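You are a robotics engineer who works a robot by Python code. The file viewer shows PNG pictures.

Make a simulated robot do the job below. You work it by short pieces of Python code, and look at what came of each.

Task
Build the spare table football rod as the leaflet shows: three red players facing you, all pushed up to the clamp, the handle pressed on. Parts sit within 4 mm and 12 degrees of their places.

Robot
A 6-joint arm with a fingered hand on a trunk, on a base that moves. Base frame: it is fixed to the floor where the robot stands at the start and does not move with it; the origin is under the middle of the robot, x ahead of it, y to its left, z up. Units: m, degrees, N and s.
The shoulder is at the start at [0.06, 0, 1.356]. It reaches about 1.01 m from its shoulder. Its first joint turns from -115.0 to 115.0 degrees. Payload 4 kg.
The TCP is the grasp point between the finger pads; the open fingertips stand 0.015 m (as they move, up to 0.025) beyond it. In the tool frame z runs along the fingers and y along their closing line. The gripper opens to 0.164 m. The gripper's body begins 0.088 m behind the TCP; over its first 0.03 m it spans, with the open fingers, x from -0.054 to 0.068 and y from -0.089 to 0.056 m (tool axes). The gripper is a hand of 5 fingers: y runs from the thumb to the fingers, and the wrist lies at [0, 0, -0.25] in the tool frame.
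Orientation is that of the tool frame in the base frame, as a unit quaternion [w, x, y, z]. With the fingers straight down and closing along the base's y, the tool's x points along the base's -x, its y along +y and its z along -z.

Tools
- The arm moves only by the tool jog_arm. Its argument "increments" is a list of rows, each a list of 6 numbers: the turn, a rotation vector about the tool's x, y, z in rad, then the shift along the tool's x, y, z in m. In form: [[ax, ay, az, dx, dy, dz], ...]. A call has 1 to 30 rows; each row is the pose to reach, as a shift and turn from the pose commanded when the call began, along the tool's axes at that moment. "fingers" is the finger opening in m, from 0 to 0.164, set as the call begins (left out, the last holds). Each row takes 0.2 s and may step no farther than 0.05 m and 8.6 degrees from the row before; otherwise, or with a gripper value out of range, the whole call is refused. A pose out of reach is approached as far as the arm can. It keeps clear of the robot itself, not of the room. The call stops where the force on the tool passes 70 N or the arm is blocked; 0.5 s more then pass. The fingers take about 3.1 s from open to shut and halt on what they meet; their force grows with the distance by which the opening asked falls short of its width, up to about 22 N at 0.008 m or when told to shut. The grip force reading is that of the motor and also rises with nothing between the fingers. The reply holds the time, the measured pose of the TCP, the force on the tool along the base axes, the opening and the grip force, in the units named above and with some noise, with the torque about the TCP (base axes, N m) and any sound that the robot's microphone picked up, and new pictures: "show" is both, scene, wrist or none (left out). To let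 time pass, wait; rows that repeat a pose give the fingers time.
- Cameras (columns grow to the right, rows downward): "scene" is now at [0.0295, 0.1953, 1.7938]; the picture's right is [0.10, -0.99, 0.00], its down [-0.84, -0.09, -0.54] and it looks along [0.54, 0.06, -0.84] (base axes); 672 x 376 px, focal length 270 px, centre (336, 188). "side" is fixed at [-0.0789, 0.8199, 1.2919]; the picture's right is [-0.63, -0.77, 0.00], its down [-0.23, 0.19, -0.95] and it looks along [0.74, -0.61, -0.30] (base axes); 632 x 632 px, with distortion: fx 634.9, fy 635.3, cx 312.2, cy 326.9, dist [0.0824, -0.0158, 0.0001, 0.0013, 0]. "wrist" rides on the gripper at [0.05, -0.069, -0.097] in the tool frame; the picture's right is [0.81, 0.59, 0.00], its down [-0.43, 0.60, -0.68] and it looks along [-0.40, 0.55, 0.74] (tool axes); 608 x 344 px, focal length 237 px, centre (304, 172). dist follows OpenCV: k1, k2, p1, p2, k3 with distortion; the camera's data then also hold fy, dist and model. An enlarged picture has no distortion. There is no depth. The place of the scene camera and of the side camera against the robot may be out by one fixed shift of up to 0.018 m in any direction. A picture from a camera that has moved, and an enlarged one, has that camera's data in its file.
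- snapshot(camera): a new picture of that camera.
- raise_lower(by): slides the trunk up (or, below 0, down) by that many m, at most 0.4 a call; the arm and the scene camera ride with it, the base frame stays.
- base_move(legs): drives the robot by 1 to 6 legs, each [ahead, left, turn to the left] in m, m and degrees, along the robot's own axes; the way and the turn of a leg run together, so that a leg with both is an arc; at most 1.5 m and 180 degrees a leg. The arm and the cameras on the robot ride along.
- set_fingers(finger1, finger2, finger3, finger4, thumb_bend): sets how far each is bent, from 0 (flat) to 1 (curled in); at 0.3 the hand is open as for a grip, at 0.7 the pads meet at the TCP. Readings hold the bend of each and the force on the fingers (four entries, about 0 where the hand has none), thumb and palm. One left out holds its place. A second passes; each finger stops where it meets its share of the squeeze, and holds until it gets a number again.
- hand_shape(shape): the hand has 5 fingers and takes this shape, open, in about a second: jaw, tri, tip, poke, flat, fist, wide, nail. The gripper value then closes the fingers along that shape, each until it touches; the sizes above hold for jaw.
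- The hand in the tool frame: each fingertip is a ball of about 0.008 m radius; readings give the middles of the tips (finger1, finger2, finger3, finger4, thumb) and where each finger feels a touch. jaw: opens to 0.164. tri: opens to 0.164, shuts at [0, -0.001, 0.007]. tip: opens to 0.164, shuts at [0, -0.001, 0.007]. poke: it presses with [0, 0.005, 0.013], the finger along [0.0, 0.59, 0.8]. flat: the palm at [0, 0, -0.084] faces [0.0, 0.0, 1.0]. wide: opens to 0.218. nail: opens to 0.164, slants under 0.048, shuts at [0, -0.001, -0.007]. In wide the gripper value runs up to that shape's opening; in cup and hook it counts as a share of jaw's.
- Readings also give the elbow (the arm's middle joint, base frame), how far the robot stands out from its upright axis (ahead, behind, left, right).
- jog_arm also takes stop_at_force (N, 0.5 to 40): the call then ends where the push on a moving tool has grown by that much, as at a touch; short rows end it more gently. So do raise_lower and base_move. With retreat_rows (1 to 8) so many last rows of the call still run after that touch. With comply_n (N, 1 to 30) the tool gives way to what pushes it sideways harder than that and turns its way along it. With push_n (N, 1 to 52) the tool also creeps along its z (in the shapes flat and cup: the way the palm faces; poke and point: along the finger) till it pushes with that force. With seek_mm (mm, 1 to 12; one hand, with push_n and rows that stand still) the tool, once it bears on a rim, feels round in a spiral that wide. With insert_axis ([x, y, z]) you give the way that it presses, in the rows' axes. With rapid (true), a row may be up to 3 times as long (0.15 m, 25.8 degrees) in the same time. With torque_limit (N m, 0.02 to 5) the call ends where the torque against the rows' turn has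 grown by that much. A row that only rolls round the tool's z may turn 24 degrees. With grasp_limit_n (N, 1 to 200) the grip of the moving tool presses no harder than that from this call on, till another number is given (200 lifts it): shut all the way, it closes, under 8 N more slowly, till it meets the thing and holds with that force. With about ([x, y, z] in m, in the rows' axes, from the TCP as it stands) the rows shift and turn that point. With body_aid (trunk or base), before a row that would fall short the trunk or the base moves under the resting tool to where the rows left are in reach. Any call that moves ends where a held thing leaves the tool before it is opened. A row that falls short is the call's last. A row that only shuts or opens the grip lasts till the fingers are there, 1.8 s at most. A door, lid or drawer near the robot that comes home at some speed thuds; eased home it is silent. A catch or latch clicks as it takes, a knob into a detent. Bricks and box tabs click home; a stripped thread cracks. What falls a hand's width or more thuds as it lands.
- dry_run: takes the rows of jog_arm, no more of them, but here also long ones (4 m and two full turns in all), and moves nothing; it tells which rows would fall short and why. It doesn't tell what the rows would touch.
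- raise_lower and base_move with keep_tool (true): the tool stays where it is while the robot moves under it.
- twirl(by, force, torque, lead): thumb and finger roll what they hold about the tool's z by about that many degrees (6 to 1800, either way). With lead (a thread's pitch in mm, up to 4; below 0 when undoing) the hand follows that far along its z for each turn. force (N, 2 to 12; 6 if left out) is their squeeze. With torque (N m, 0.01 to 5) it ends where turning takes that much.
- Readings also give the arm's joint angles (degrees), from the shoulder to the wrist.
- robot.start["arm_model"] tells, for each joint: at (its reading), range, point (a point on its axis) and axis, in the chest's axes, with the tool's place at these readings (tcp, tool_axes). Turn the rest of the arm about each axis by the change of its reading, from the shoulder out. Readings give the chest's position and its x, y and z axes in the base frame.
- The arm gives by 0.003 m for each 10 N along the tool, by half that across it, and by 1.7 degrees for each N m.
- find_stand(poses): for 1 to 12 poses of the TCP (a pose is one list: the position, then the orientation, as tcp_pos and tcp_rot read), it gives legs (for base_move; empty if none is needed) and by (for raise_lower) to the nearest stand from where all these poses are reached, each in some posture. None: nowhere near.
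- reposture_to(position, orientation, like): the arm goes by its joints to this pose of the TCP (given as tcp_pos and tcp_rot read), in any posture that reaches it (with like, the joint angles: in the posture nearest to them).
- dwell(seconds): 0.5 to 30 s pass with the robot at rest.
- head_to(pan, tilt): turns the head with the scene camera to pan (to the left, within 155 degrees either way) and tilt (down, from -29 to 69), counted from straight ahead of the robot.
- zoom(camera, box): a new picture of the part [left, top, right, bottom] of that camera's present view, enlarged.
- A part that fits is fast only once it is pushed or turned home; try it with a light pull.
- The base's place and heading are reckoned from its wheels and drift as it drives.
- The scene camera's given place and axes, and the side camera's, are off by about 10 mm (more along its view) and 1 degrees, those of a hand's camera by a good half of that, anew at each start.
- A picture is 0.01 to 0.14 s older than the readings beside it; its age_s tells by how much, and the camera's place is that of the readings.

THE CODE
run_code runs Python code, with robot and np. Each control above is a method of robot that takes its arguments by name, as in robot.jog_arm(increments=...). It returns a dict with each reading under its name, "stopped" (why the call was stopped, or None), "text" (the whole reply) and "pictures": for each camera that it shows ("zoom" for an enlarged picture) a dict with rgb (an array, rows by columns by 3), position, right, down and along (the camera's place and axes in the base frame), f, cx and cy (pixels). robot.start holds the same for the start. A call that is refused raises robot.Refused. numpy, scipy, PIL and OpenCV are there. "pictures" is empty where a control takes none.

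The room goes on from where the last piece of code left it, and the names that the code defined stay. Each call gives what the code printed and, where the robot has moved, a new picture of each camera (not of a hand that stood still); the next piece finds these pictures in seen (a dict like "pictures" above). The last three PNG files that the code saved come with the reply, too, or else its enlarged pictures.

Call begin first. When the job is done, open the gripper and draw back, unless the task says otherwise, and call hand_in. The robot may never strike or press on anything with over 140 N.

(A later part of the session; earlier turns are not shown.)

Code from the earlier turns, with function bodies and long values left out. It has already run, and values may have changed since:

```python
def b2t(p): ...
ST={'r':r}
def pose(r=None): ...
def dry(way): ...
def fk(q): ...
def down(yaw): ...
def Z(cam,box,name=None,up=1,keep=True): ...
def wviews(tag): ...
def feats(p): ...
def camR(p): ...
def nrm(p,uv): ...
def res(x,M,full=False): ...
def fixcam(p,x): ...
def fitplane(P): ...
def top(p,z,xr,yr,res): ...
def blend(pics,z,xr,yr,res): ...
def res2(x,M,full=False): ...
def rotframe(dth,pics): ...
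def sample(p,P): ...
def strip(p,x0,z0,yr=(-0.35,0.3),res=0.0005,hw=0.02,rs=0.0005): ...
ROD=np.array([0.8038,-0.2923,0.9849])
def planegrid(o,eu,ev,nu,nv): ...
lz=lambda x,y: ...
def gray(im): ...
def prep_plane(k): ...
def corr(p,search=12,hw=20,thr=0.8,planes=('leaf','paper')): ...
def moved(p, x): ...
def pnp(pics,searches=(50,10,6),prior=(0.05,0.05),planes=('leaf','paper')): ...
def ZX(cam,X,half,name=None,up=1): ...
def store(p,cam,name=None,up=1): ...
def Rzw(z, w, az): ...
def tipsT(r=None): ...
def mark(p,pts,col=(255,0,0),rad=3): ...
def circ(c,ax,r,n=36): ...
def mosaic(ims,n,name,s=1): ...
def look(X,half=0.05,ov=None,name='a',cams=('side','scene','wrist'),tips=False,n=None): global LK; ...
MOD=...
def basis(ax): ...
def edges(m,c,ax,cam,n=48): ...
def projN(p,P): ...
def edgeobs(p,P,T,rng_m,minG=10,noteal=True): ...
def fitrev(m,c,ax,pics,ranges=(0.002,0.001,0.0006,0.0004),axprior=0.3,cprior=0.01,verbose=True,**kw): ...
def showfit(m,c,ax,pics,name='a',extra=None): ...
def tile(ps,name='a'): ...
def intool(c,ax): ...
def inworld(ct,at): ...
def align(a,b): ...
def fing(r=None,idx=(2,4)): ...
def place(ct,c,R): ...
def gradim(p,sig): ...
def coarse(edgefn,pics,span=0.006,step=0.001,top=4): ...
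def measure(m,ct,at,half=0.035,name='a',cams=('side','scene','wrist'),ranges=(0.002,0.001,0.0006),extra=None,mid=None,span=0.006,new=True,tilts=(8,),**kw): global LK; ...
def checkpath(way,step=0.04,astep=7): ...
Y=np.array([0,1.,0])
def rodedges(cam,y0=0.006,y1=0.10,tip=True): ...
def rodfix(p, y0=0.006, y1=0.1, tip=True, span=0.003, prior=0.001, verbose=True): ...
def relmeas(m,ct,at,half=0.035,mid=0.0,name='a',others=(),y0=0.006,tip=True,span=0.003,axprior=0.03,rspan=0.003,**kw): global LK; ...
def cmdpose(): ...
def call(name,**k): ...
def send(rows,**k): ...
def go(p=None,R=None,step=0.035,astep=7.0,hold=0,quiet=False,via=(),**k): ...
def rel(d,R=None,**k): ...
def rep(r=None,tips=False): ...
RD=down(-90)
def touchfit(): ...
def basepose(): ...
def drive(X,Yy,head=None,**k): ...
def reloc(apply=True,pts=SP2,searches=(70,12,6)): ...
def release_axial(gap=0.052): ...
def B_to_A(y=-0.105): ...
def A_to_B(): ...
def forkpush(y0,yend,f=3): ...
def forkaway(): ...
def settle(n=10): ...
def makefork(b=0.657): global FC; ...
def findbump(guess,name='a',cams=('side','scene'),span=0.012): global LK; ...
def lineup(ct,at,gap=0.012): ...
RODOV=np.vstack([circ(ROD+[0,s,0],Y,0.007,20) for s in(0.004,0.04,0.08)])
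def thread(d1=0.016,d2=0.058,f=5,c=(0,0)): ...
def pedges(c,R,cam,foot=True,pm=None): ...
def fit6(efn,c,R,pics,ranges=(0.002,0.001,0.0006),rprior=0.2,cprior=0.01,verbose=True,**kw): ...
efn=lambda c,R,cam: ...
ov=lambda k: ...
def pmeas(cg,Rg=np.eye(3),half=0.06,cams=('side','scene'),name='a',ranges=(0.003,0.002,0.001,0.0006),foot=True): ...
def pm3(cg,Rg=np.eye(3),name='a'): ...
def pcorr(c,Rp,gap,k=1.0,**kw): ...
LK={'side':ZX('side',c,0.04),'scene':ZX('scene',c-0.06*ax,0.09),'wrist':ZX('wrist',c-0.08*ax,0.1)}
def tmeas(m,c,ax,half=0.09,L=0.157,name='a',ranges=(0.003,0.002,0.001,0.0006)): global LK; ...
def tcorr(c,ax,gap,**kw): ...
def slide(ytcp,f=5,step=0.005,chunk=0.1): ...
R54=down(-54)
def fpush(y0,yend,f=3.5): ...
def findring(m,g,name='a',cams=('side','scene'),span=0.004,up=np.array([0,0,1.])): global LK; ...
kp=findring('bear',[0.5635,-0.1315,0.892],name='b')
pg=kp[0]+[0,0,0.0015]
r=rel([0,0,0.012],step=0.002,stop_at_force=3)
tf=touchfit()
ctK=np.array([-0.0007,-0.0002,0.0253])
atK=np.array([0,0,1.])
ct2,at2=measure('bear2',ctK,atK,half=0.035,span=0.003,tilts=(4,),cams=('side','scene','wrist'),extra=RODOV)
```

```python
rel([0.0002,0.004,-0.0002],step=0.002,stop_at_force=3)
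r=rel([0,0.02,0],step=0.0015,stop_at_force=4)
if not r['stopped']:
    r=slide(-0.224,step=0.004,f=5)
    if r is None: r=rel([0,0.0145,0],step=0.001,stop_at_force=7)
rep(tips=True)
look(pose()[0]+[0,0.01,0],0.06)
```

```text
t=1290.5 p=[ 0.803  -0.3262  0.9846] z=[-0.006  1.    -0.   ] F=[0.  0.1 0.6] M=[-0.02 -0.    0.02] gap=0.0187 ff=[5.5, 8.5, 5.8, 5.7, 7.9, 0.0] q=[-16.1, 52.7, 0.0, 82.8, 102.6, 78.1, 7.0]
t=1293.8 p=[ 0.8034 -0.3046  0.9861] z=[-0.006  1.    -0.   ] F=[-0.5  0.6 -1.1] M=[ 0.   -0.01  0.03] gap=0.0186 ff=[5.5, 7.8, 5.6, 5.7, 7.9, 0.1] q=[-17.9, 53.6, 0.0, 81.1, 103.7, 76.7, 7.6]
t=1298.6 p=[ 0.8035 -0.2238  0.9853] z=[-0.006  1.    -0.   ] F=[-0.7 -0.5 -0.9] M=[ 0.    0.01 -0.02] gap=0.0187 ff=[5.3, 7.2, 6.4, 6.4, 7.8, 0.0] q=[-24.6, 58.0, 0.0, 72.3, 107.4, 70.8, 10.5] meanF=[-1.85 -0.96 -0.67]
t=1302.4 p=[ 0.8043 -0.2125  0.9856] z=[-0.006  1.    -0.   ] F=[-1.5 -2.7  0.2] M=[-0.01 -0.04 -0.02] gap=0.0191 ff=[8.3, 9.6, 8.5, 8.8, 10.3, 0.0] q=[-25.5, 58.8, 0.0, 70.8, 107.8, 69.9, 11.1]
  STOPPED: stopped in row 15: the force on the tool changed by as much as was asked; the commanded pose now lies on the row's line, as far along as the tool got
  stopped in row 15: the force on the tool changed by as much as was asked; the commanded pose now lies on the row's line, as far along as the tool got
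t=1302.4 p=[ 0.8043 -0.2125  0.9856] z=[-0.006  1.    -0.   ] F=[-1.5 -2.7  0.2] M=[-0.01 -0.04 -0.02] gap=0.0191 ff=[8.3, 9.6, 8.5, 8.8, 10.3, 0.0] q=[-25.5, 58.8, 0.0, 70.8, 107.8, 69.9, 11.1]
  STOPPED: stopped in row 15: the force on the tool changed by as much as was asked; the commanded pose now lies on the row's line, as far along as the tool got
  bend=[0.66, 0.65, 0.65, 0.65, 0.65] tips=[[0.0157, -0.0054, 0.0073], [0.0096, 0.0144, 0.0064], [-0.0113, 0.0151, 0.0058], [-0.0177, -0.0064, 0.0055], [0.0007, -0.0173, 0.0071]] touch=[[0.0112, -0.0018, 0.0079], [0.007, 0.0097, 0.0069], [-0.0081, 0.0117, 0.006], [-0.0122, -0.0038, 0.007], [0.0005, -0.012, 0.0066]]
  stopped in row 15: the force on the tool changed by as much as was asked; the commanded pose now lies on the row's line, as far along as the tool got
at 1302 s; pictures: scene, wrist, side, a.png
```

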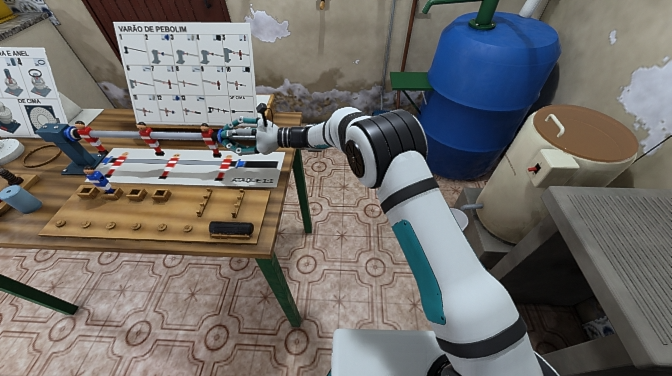

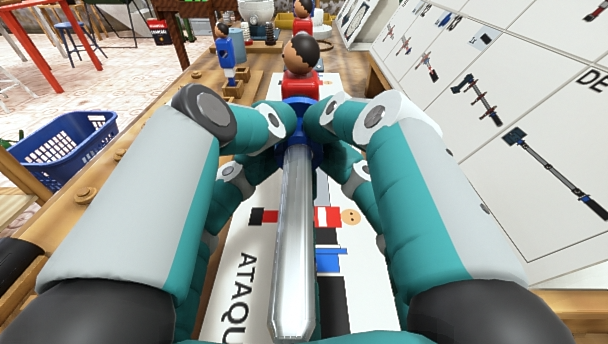

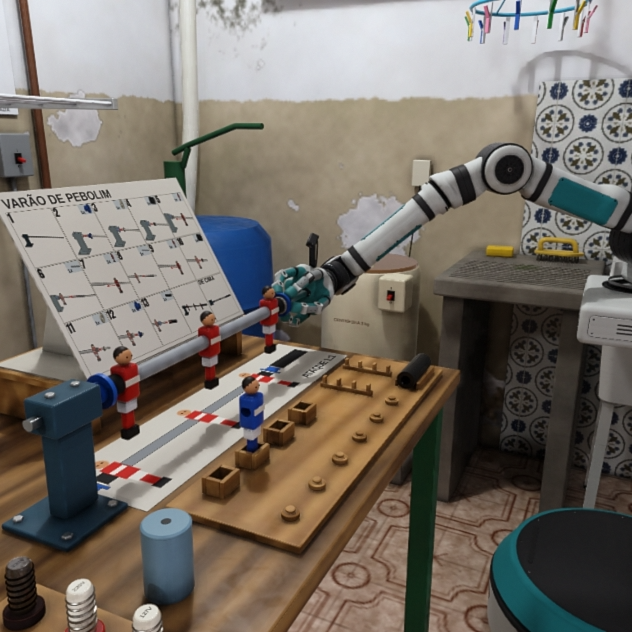

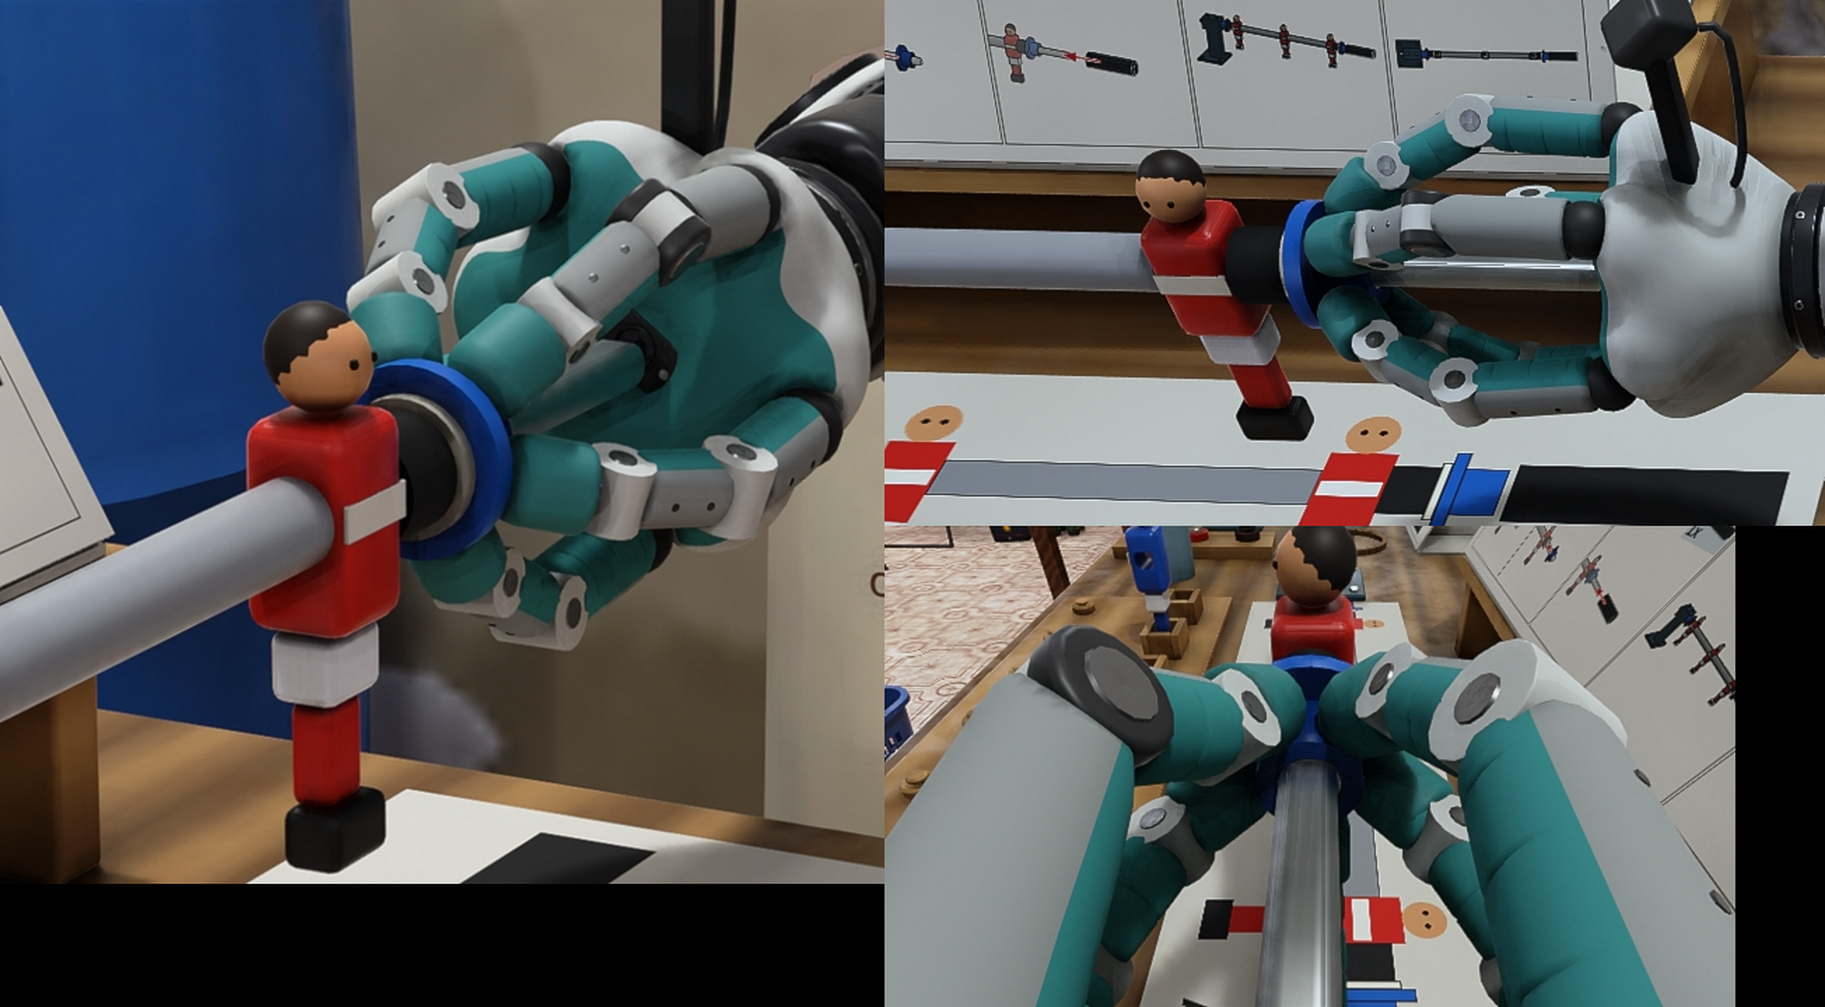

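```python
release_axial(0.046)
if not ST['r']['stopped']:
    B_to_A()
    go([0.66,-0.42,1.10],down(-70))
look([0.8038,-0.22,0.985],0.07,cams=('side','scene'),name='b')
c,ax=fitrev('bear2',[0.8038,-0.1873,0.984],Y,[LK['side'],LK['scene']],axprior=0.2,minG=6)
look([0.5635,-0.257,0.876],0.07,cams=('side','scene'),name='a')
pics=[LK['side'],LK['scene']];c0=np.array([0.5635,-0.202,0.8755])
d,_=coarse(lambda cam:edges(MOD['handle'],c0,Y,cam),pics,0.005)
cH,aH=fitrev('handle',c0+d,Y,pics,minG=6);showfit('handle',cH,aH,pics,'a')
```

```text
t=1304.5 p=[ 0.8033 -0.2123  0.9863] z=[-0.006  1.    -0.   ] F=[-0.4  0.8 -0.3] M=[0.   0.   0.02] gap=0.0464 ff=[0.0, 0.0, 0.1, 0.0, 0.1, 0.0] q=[-25.5, 58.8, 0.0, 70.8, 107.8, 69.8, 11.1] meanF=[-0.56 -0.94  0.  ]
t=1305.3 p=[ 0.8033 -0.2123  0.9863] z=[-0.006  1.    -0.   ] F=[-0.3  0.8  0.8] M=[-0.04 -0.01  0.  ] gap=0.0464 ff=[0.0, 0.1, 0.0, 0.1, 0.1, 0.1] q=[-25.5, 58.8, 0.0, 70.8, 107.8, 69.8, 11.1] meanF=[-0.23 -0.01 -0.29]
t=1310.7 p=[ 0.8047 -0.3339  0.9864] z=[-0.006  1.    -0.   ] F=[-0.4  0.1 -0.3] M=[-0.02 -0.01 -0.03] gap=0.0464 ff=[0.0, 0.0, 0.2, 0.1, 0.0, 0.0] q=[-15.4, 52.4, 0.0, 83.4, 102.1, 78.6, 6.9]
t=1312.2 p=[ 0.719  -0.3587  1.0695] z=[ 0.009  0.868 -0.497] F=[-0.1 -0.6 -1. ] M=[0.03 0.01 0.01] gap=0.0464 ff=[0.1, 0.1, 0.1, 0.0, 0.1, 0.0] q=[-19.0, 22.2, 0.0, 100.1, 72.6, 58.1, 31.9]
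t=1317.0 p=[ 0.7187 -0.3587  1.0694] z=[ 0.008  0.868 -0.497] F=[ 0.3 -0.7  0.4] M=[-0.   -0.01  0.02] gap=0.0464 ff=[0.1, 0.0, 0.0, 0.0, 0.1, 0.0] q=[-19.0, 53.5, 0.0, 98.5, 93.0, 54.3, -3.8]
t=1321.1 p=[ 0.6196 -0.3113  1.1012] z=[-0.004 -0.002 -1.   ] F=[-0.4 -0.1  0.6] M=[ 0.01 -0.02  0.  ] gap=0.0464 ff=[0.0, 0.0, 0.0, 0.1, 0.0, 0.2] q=[-46.7, 43.3, 0.0, 87.1, 0.3, 49.6, 11.7]
t=1327.9 p=[ 0.6185 -0.3086  1.1007] z=[-0.006 -0.001 -1.   ] F=[-1.  -0.2 -0.1] M=[-0.02 -0.   -0.06] gap=0.0464 ff=[0.0, 0.0, 0.0, 0.1, 0.0, 0.0] q=[-16.8, 23.1, 0.0, 122.9, 0.2, 34.2, -18.1]
base [ 0.1494 -0.4462  1.2064]
t=1335.3 p=[ 0.6218 -0.3106  1.1004] z=[-0.006 -0.    -1.   ] F=[ 0.1 -0.4 -0.4] M=[-0.03 -0.01 -0.01] gap=0.0464 ff=[0.1, 0.0, 0.0, 0.0, 0.0, 0.0] q=[28.8, 24.4, 0.0, 120.3, 0.0, 35.3, -63.5]
base [ 0.1627 -0.1084  1.3064]
reloc n 485 med mm 0.03 shift mm [0.6 2. ] yaw -0.054
base [ 0.1635 -0.1061  1.3521]
t=1338.1 p=[ 0.6584 -0.4182  1.0994] z=[-0.004  0.004 -1.   ] F=[ 0.1 -0.6  0.2] M=[ 0.01 -0.   -0.01] gap=0.0464 ff=[0.0, 0.1, 0.0, 0.0, 0.0, 0.1] q=[37.4, 34.7, 0.0, 102.5, 0.3, 42.8, -56.4]
fit [ 0.804  -0.1871  0.984 ] [-0.007   0.9999 -0.0096] n [76, 142] med 0.161
fit [ 0.5632 -0.202   0.8754] [-0.0063  0.9999  0.0102] n [228, 207] med 0.133
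at 1338 s; pictures: scene, wrist, side, b.png, a.png
```

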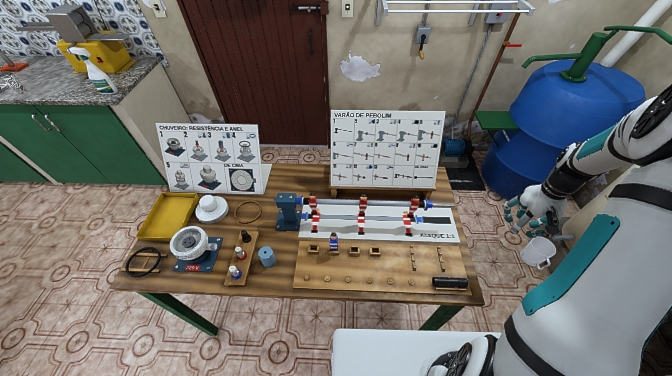

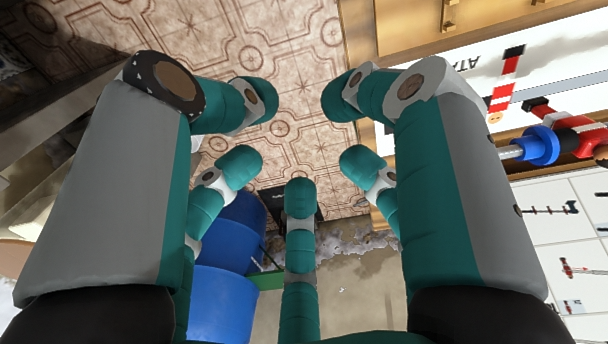

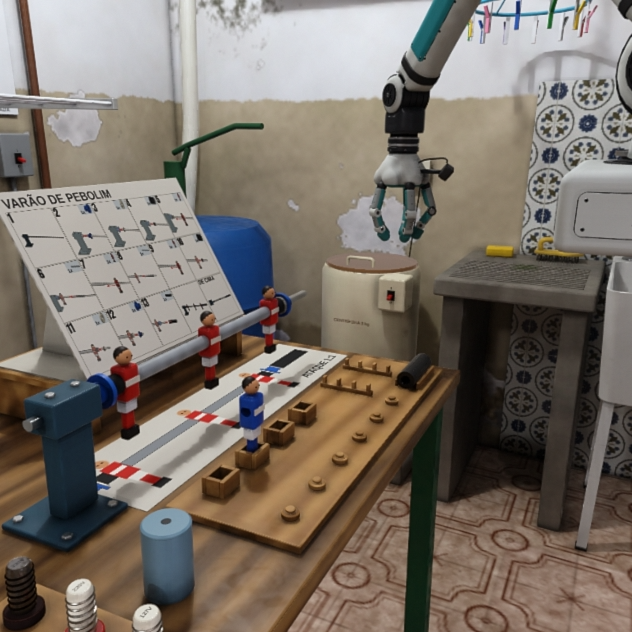

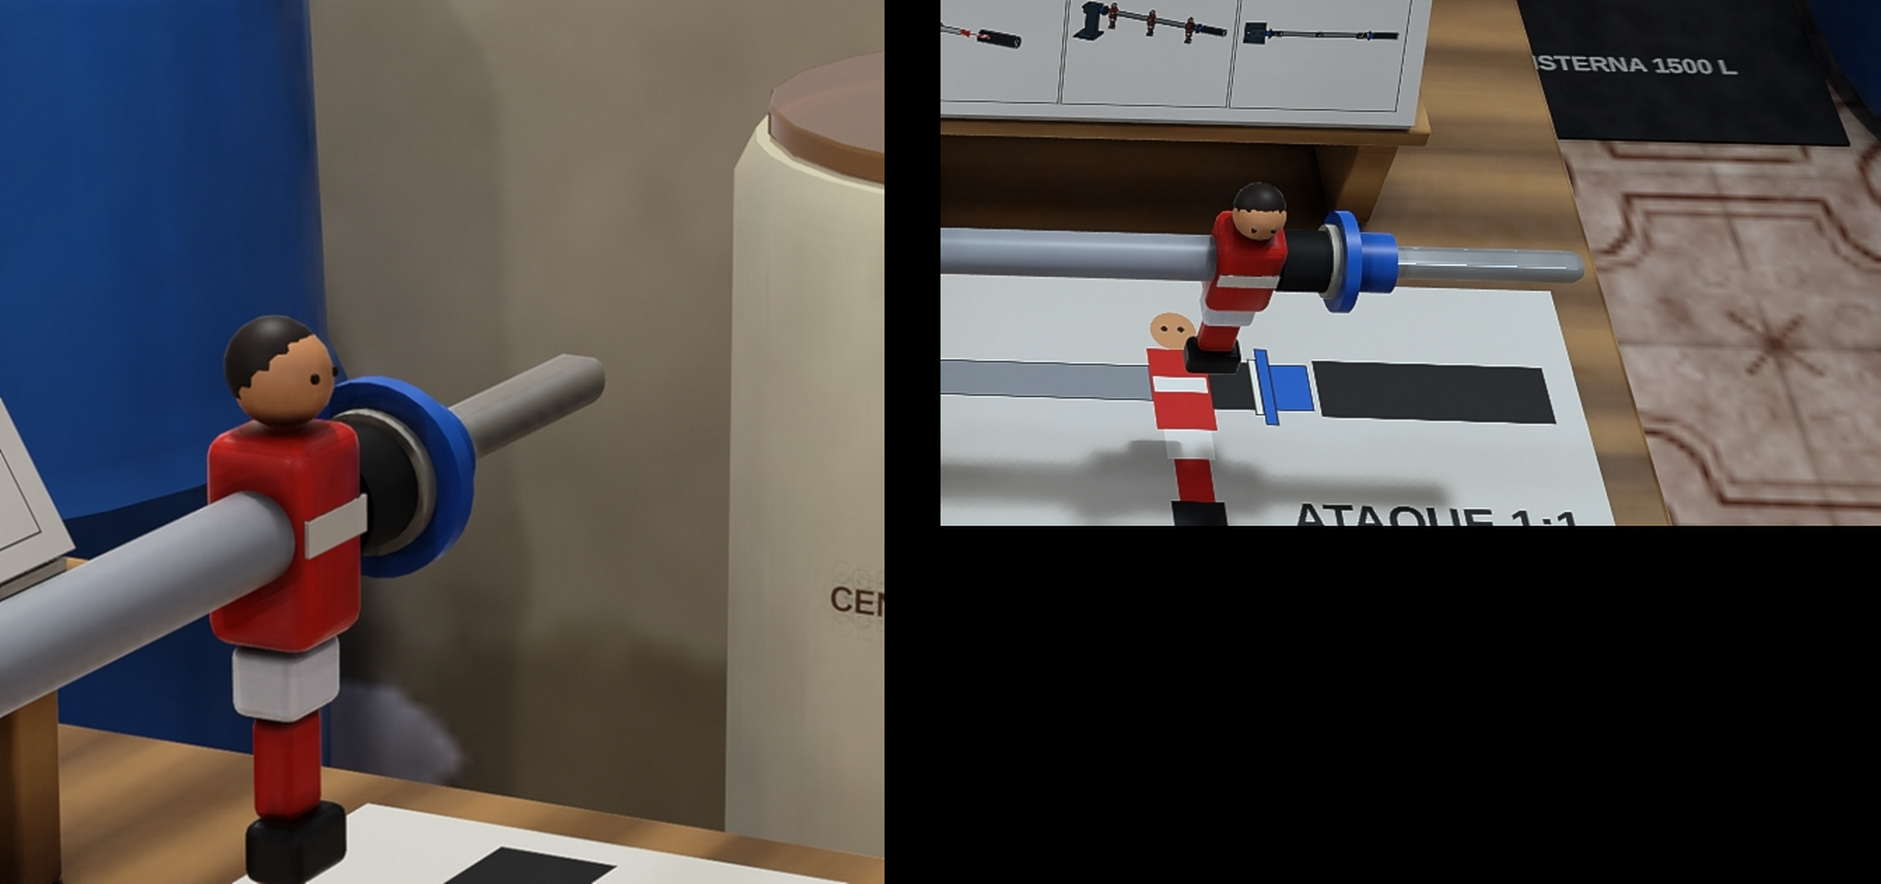

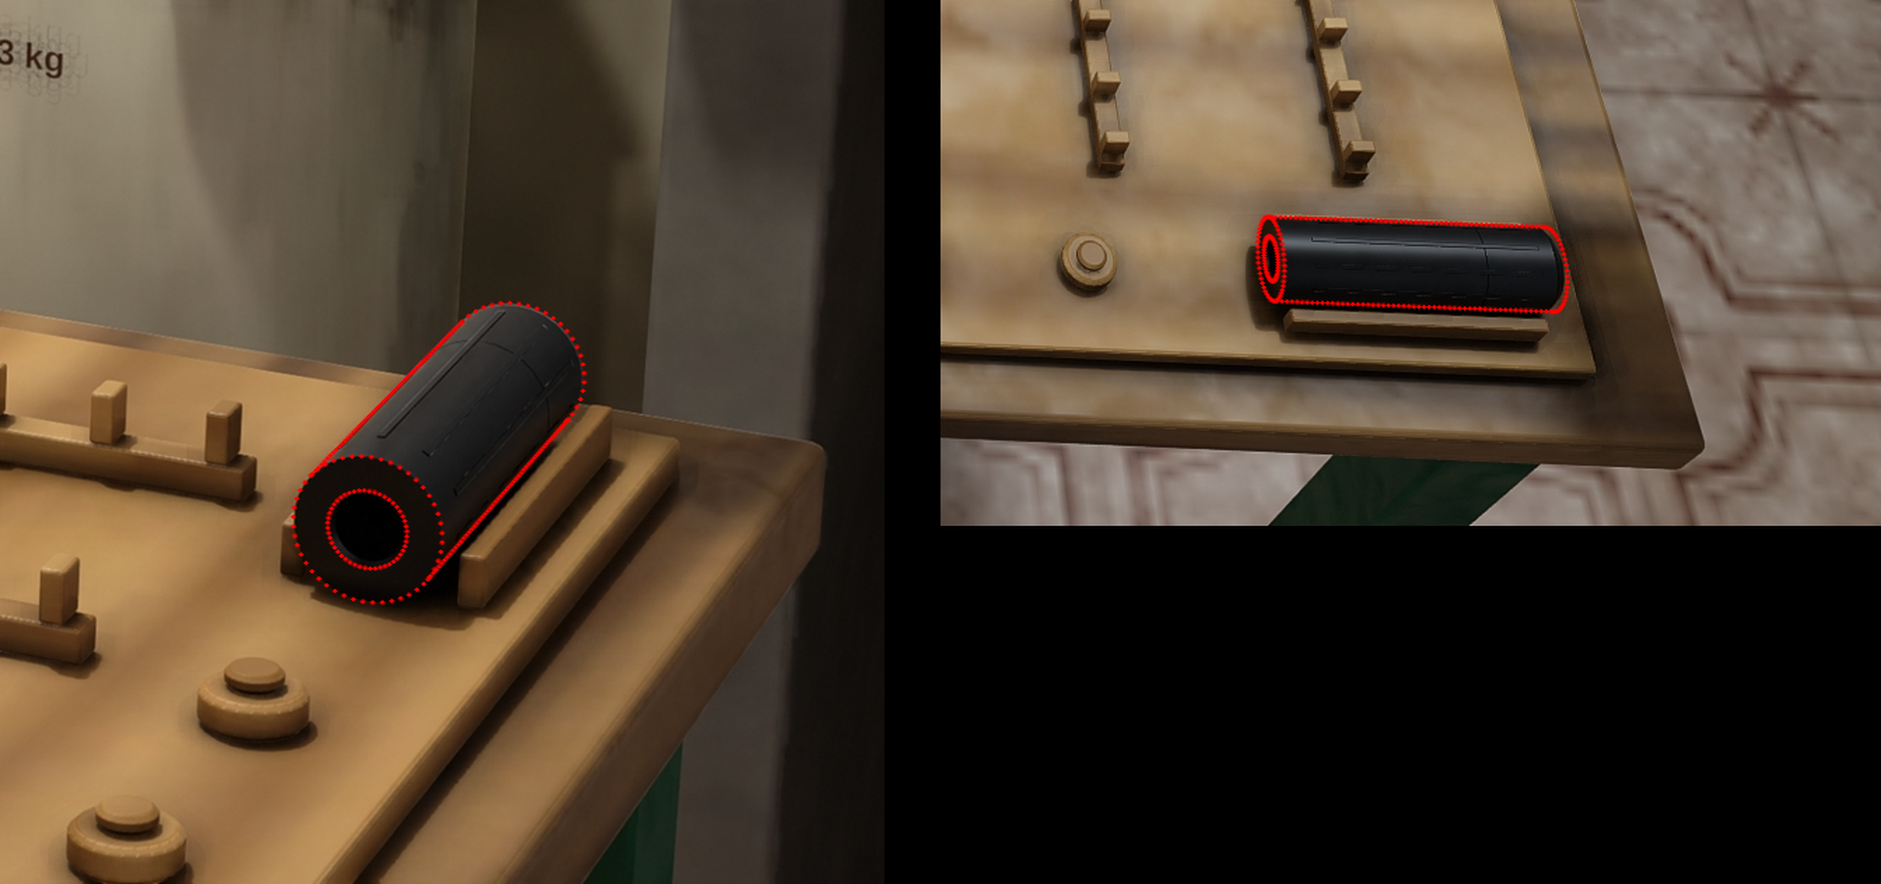

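```python
def ray(p,u,v):
    d=p['along']+p['right']*(u-p['cx'])/p['f']+p['down']*(v-p['cy'])/p['f'];return p['position'],d/np.linalg.norm(d)
def onplane(p,u,v,ax,val):
    o,d=ray(p,u,v);return o+d*(val-o[ax])/d[ax]
ps=LK['side'];pc=LK['scene']
b1=onplane(ps,460/1.4,604/1.4,2,0.8595);b2=onplane(ps,484/1.4,608/1.4,2,0.8595);print(b1,b2)
print(onplane(ps,461/1.4,557/1.4,1,b1[1]),onplane(ps,486/1.4,560/1.4,1,b2[1]))
b3=onplane(ps,282/1.4,572/1.4,2,0.8595);print(b3,onplane(ps,283/1.4,525/1.4,1,b3[1]))
print('far end',onplane(ps,611/1.4,455/1.4,2,0.8595))
print('scene',onplane(pc,(1286-941)/1.4,312/1.4,2,0.8705),onplane(pc,(1547-941)/1.4,320/1.4,2,0.8705))
ZX('side',[0.5635,-0.21,0.872],0.02,name='a',up=2)
```

```text
[ 0.5448 -0.2097  0.8595] [ 0.5397 -0.2099  0.8595]
[ 0.5452 -0.2097  0.8699] [ 0.5399 -0.2099  0.8702]
[ 0.5835 -0.2097  0.8595] [ 0.5838 -0.2097  0.8701]
far end [ 0.5399 -0.3087  0.8595]
scene [ 0.5439 -0.2054  0.8705] [ 0.5449 -0.3074  0.8705]
at 1338 s; pictures: a.png
```

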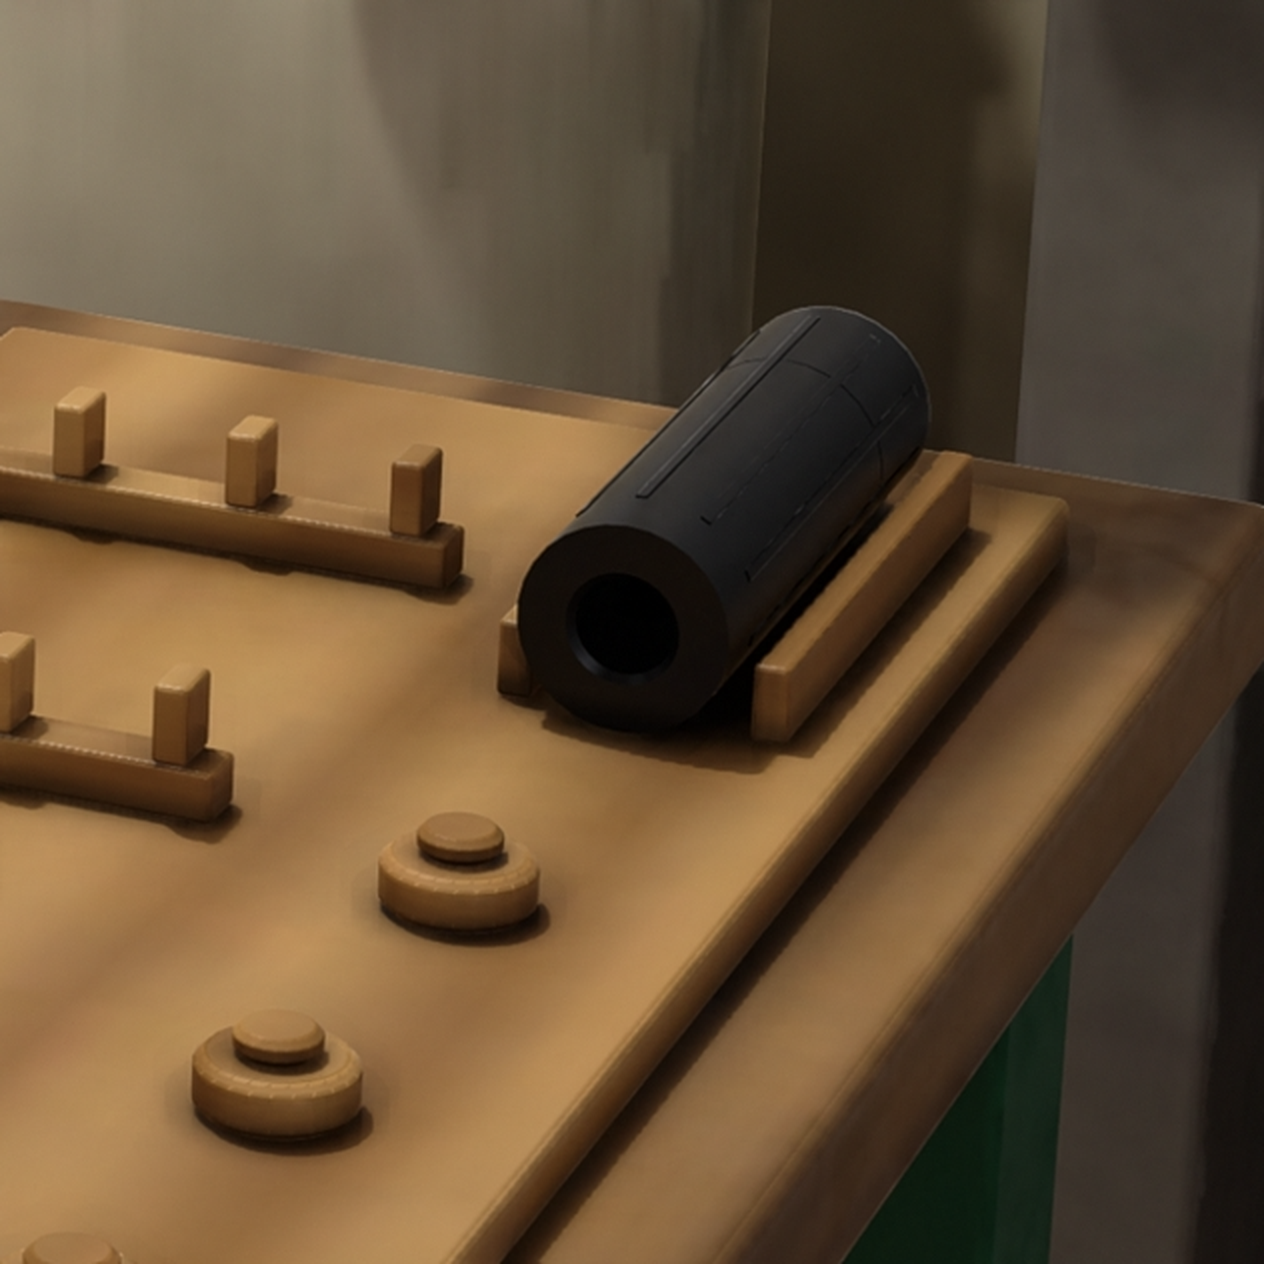

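```python
go([0.62,-0.30,1.05],RD)
call('hand_shape',shape='tri');settle()
go([0.60,-0.26,0.98],RD,fingers=0.054);settle()
call('raise_lower',by=-0.09,keep_tool=True);rep()
pg=np.array([0.5632+0.002,-0.2595,0.8858])
checkpath([(pg+[0,0,0.06],RD),(pg,RD)],step=0.01)
go(pg+[0,0,0.06],RD,step=0.025)
go(pg+[0,0,0.028],RD,step=0.012)
r=go(pg,RD,step=0.003,stop_at_force=2.5);call('dwell',seconds=0.6);rep(tips=True)
print(tipsT().round(4))
look([0.5635,-0.25,0.885],0.06,tips=True)
```

```text
t=1339.4 p=[ 0.6189 -0.2986  1.0497] z=[-0.001 -0.006 -1.   ] F=[-0.6 -0.1 -0.5] M=[ 0.01  0.03 -0.03] gap=0.0464 ff=[0.0, 0.1, 0.1, 0.0, 0.0, 0.0] q=[27.7, 30.4, 0.0, 121.3, -0.1, 28.0, -26.2]
t=1343.9 p=[ 0.6002 -0.26    0.9803] z=[-0.001 -0.003 -1.   ] F=[-0.6  0.3 -0.2] M=[0.03 0.03 0.  ] gap=0.0787 ff=[0.1, 0.0, 0.0, 0.1, 0.1, 0.0] q=[24.0, 38.3, 0.0, 124.6, 0.1, 16.7, -22.9]
t=1348.4 p=[ 0.5996 -0.2602  0.9805] z=[ 0.001 -0.002 -1.   ] F=[ 0.1 -0.7  0.4] M=[ 0.01 -0.03  0.  ] gap=0.0542 ff=[0.1, 0.1, 0.0, 0.0, 0.0, 0.0] q=[24.0, 24.2, 0.0, 127.7, 0.1, 27.9, -22.8]
min [ 24.3  25.    0.  128.5   0.1  12.8 -25.1] max [ 25.9  37.5   0.  132.2   0.4  26.2 -23.2] maxstep [0.4 1.8 0.  1.  0.1 1.5 0.5]
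t=1349.2 p=[ 0.5635 -0.2595  0.9439] z=[ 0.  0. -1.] F=[ 0.2 -0.7  0.9] M=[ 0.03  0.03 -0.02] gap=0.0543 ff=[0.0, 0.0, 0.1, 0.0, 0.1, 0.1] q=[25.9, 26.9, 0.0, 132.6, 0.2, 20.3, -24.9]
t=1350.3 p=[ 0.5669 -0.2594  0.9143] z=[-0.001 -0.003 -1.   ] F=[ 0.9 -0.4  0.5] M=[ 0.01 -0.03  0.  ] gap=0.0543 ff=[0.0, 0.0, 0.0, 0.0, 0.1, 0.1] q=[25.9, 32.4, 0.0, 131.1, 0.1, 16.3, -24.7]
t=1352.6 p=[ 0.5659 -0.2584  0.8841] z=[-0.001 -0.003 -1.   ] F=[-0.5  0.   0.2] M=[ 0.02 -0.01 -0.03] gap=0.0543 ff=[0.0, 0.0, 0.0, 0.0, 0.0, 0.0] q=[25.9, 37.2, 0.0, 129.6, 0.1, 12.9, -24.7]
t=1353.2 p=[ 0.5659 -0.2584  0.8843] z=[-0.001 -0.003 -1.   ] F=[0.8 0.6 0.7] M=[ 0.01 -0.   -0.01] gap=0.0543 ff=[0.0, 0.0, 0.0, 0.0, 0.0, 0.0] q=[25.9, 37.2, 0.0, 129.6, 0.1, 12.9, -24.7]
  bend=[0.0, 0.57, 0.57, 0.0, 0.57] tips=[[0.1133, -0.0355, -0.011], [0.022, 0.0281, 0.0059], [-0.0197, 0.0279, 0.0058], [-0.1126, -0.0363, -0.0109], [0.0002, -0.0353, 0.0065]] touch=None meanF=[-0.09 -0.16  0.19]
[[ 0.5304 -0.145   0.895 ]
 [ 0.594  -0.2364  0.8783]
 [ 0.5938 -0.2781  0.8785]
 [ 0.5296 -0.3709  0.8955]
 [ 0.5306 -0.2582  0.8778]]
at 1353 s; pictures: scene, wrist, side, a.png
```

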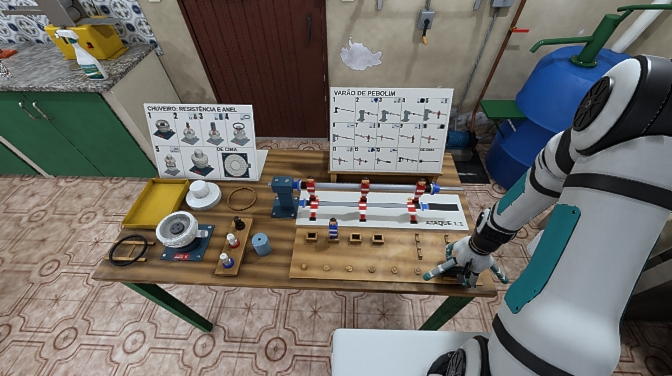

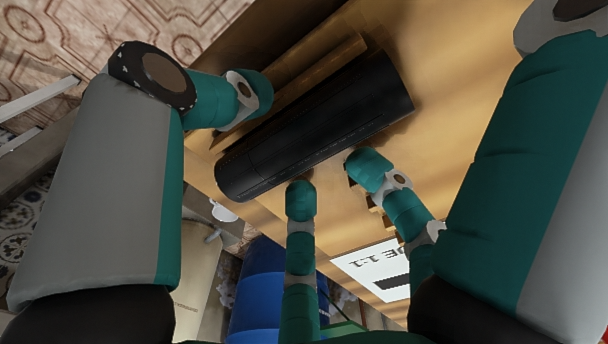

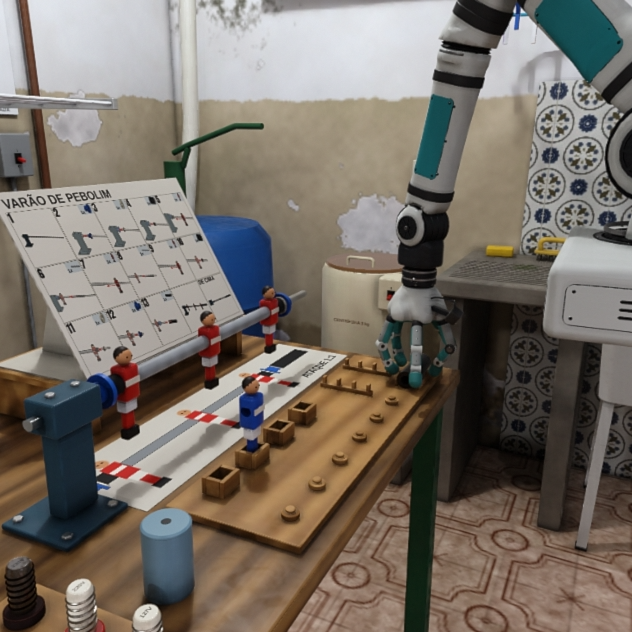

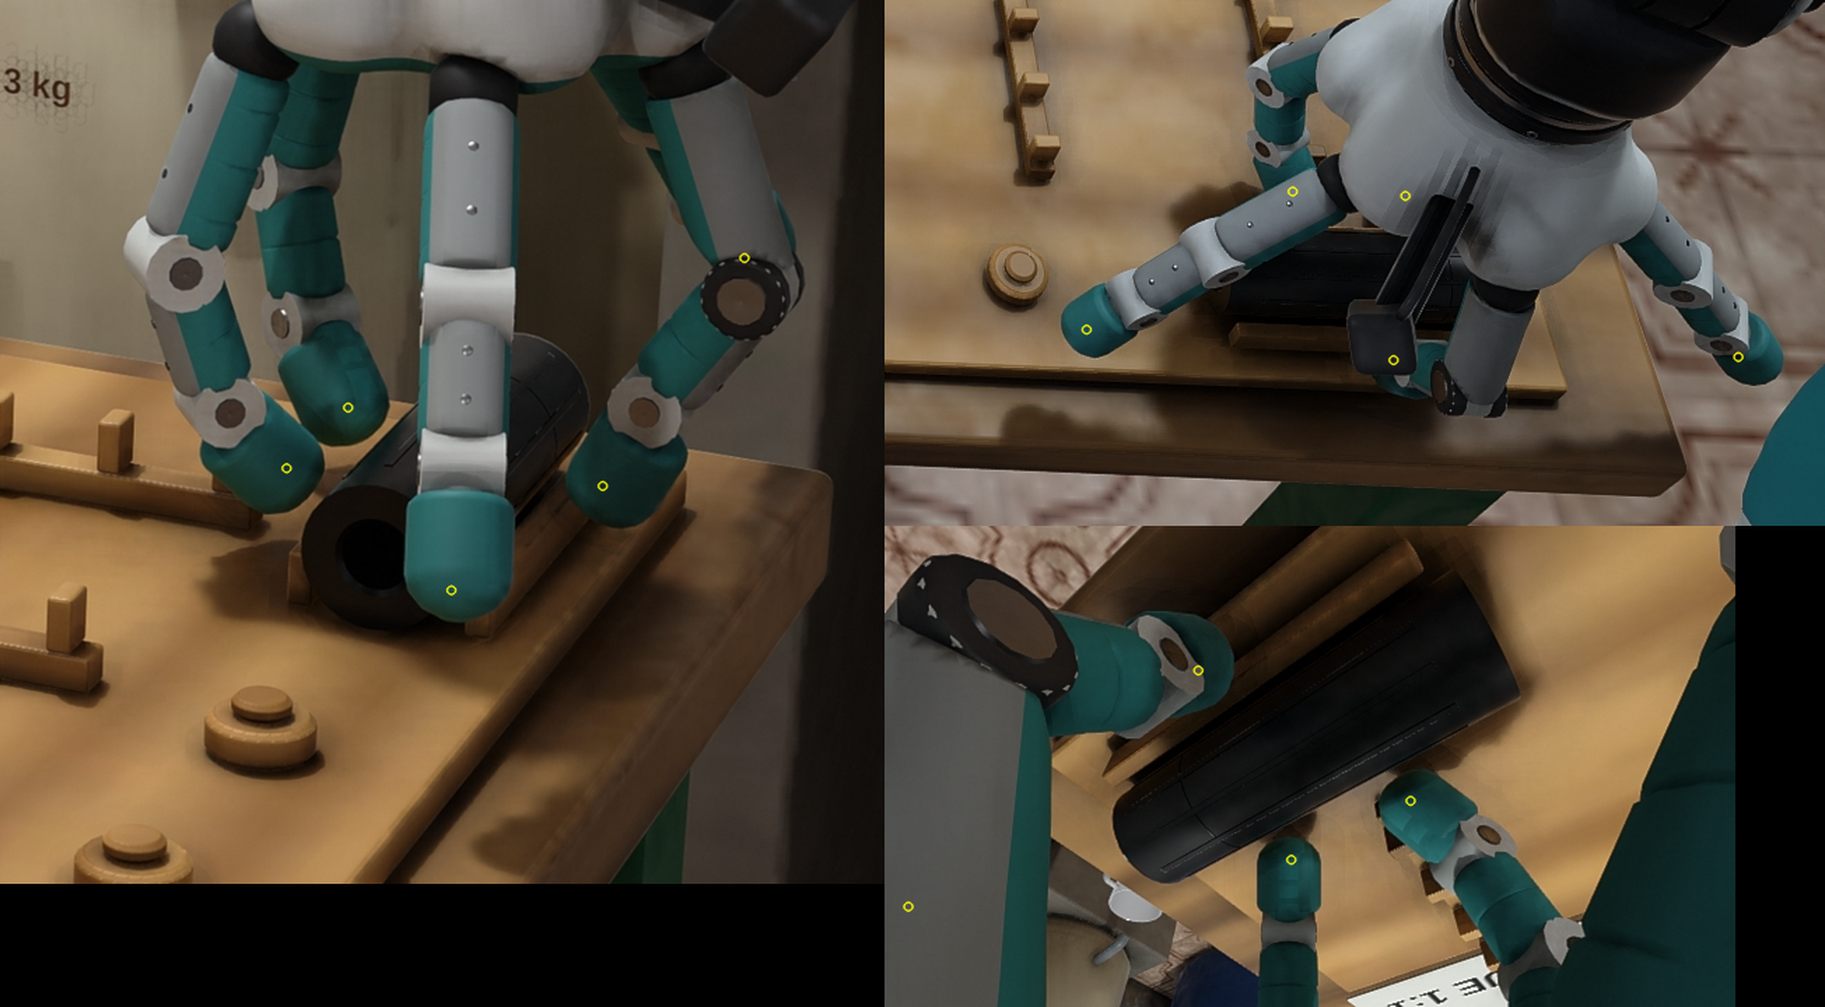

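```python
rel([0,0,0.0007],hold=2)
go(hold=2,fingers=0.0,grasp_limit_n=12);settle();rep(tips=True)
ctH,atH=intool(cH,Y);print(ctH,atH)
r=rel([0,0,0.006],step=0.0015,stop_at_force=5);call('dwell',seconds=2);rep(tips=True)
ct2,at2=measure('handle',ctH,atH,half=0.06,span=0.003,tilts=(2,),cams=('side','wrist','scene'),minG=6)
```

```text
t=1353.9 p=[ 0.5657 -0.2588  0.8865] z=[-0.001 -0.003 -1.   ] F=[0.9 0.1 0. ] M=[ 0.02 -0.03  0.02] gap=0.0543 ff=[0.1, 0.1, 0.0, 0.0, 0.1, 0.0] q=[25.9, 37.1, 0.0, 129.7, 0.1, 13.0, -24.7] meanF=[-0.37  0.12  0.22]
t=1356.0 p=[ 0.5656 -0.2589  0.8863] z=[-0.001 -0.003 -1.   ] F=[0.3 0.1 0. ] M=[-0.06 -0.01  0.05] gap=0.035 ff=[0.0, 5.0, 5.8, 0.0, 10.8, 0.0] q=[25.9, 37.1, 0.0, 129.7, 0.1, 13.0, -24.7] meanF=[ 0.18 -0.04  0.03]
t=1357.2 p=[ 0.5657 -0.2589  0.8863] z=[-0.001 -0.003 -1.   ] F=[-0.4 -0.   0.1] M=[-0.01 -0.    0.01] gap=0.035 ff=[0.0, 5.1, 5.8, 0.1, 10.8, 0.0] q=[25.9, 37.1, 0.0, 129.7, 0.1, 13.0, -24.7]
  bend=[0.27, 0.62, 0.62, 0.27, 0.62] tips=[[0.0896, -0.0288, 0.005], [0.0133, 0.0211, 0.0062], [-0.0146, 0.0202, 0.0073], [-0.0897, -0.0291, 0.0049], [0.0, -0.0254, 0.0068]] touch=[None, [0.0165, 0.0176, 0.0152], [-0.016, 0.0181, 0.0145], None, [-0.0007, -0.0266, 0.0152]] meanF=[ 0.03 -0.12  0.23]
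[ 0.0569 -0.0025  0.0108] [ 1.     -0.0002 -0.0028]
t=1358.3 p=[ 0.5655 -0.259   0.8863] z=[ 0.001 -0.002 -1.   ] F=[0.2 0.6 1.2] M=[-0.04 -0.   -0.03] gap=0.0342 ff=[0.0, 5.4, 6.0, 0.1, 11.2, 0.0] q=[25.9, 37.1, 0.0, 129.7, 0.2, 12.9, -24.8]
  STOPPED: stopped in row 3: the force on the tool changed by as much as was asked; the commanded pose now lies on the row's line, as far along as the tool got
  stopped in row 3: the force on the tool changed by as much as was asked; the commanded pose now lies on the row's line, as far along as the tool got
t=1360.3 p=[ 0.5655 -0.259   0.8863] z=[ 0.001 -0.002 -1.   ] F=[-0.9  0.3  0.9] M=[-0.01 -0.02 -0.01] gap=0.0342 ff=[0.0, 5.2, 5.9, 0.1, 11.3, 0.0] q=[25.9, 37.1, 0.0, 129.7, 0.1, 12.9, -24.7]
  bend=[0.27, 0.62, 0.62, 0.27, 0.62] tips=[[0.0896, -0.0288, 0.005], [0.0128, 0.0224, 0.006], [-0.0139, 0.0221, 0.0072], [-0.0897, -0.0291, 0.0049], [0.0, -0.0254, 0.0068]] touch=[None, [0.0164, 0.0179, 0.015], [-0.0158, 0.019, 0.0151], None, [0.0004, -0.0261, 0.0154]] meanF=[-0.01 -0.35  0.72]
fit [ 0.5628 -0.2011  0.8758] [-0.0158  0.9998  0.0103] n [94, 103, 118] med 0.216
in tool [ 0.0578 -0.0027  0.0104] [ 0.9998 -0.016  -0.012 ] moved mm [ 0.9 -0.2 -0.3] deg 1.0
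at 1360 s; pictures: scene, wrist, side, a.png
```

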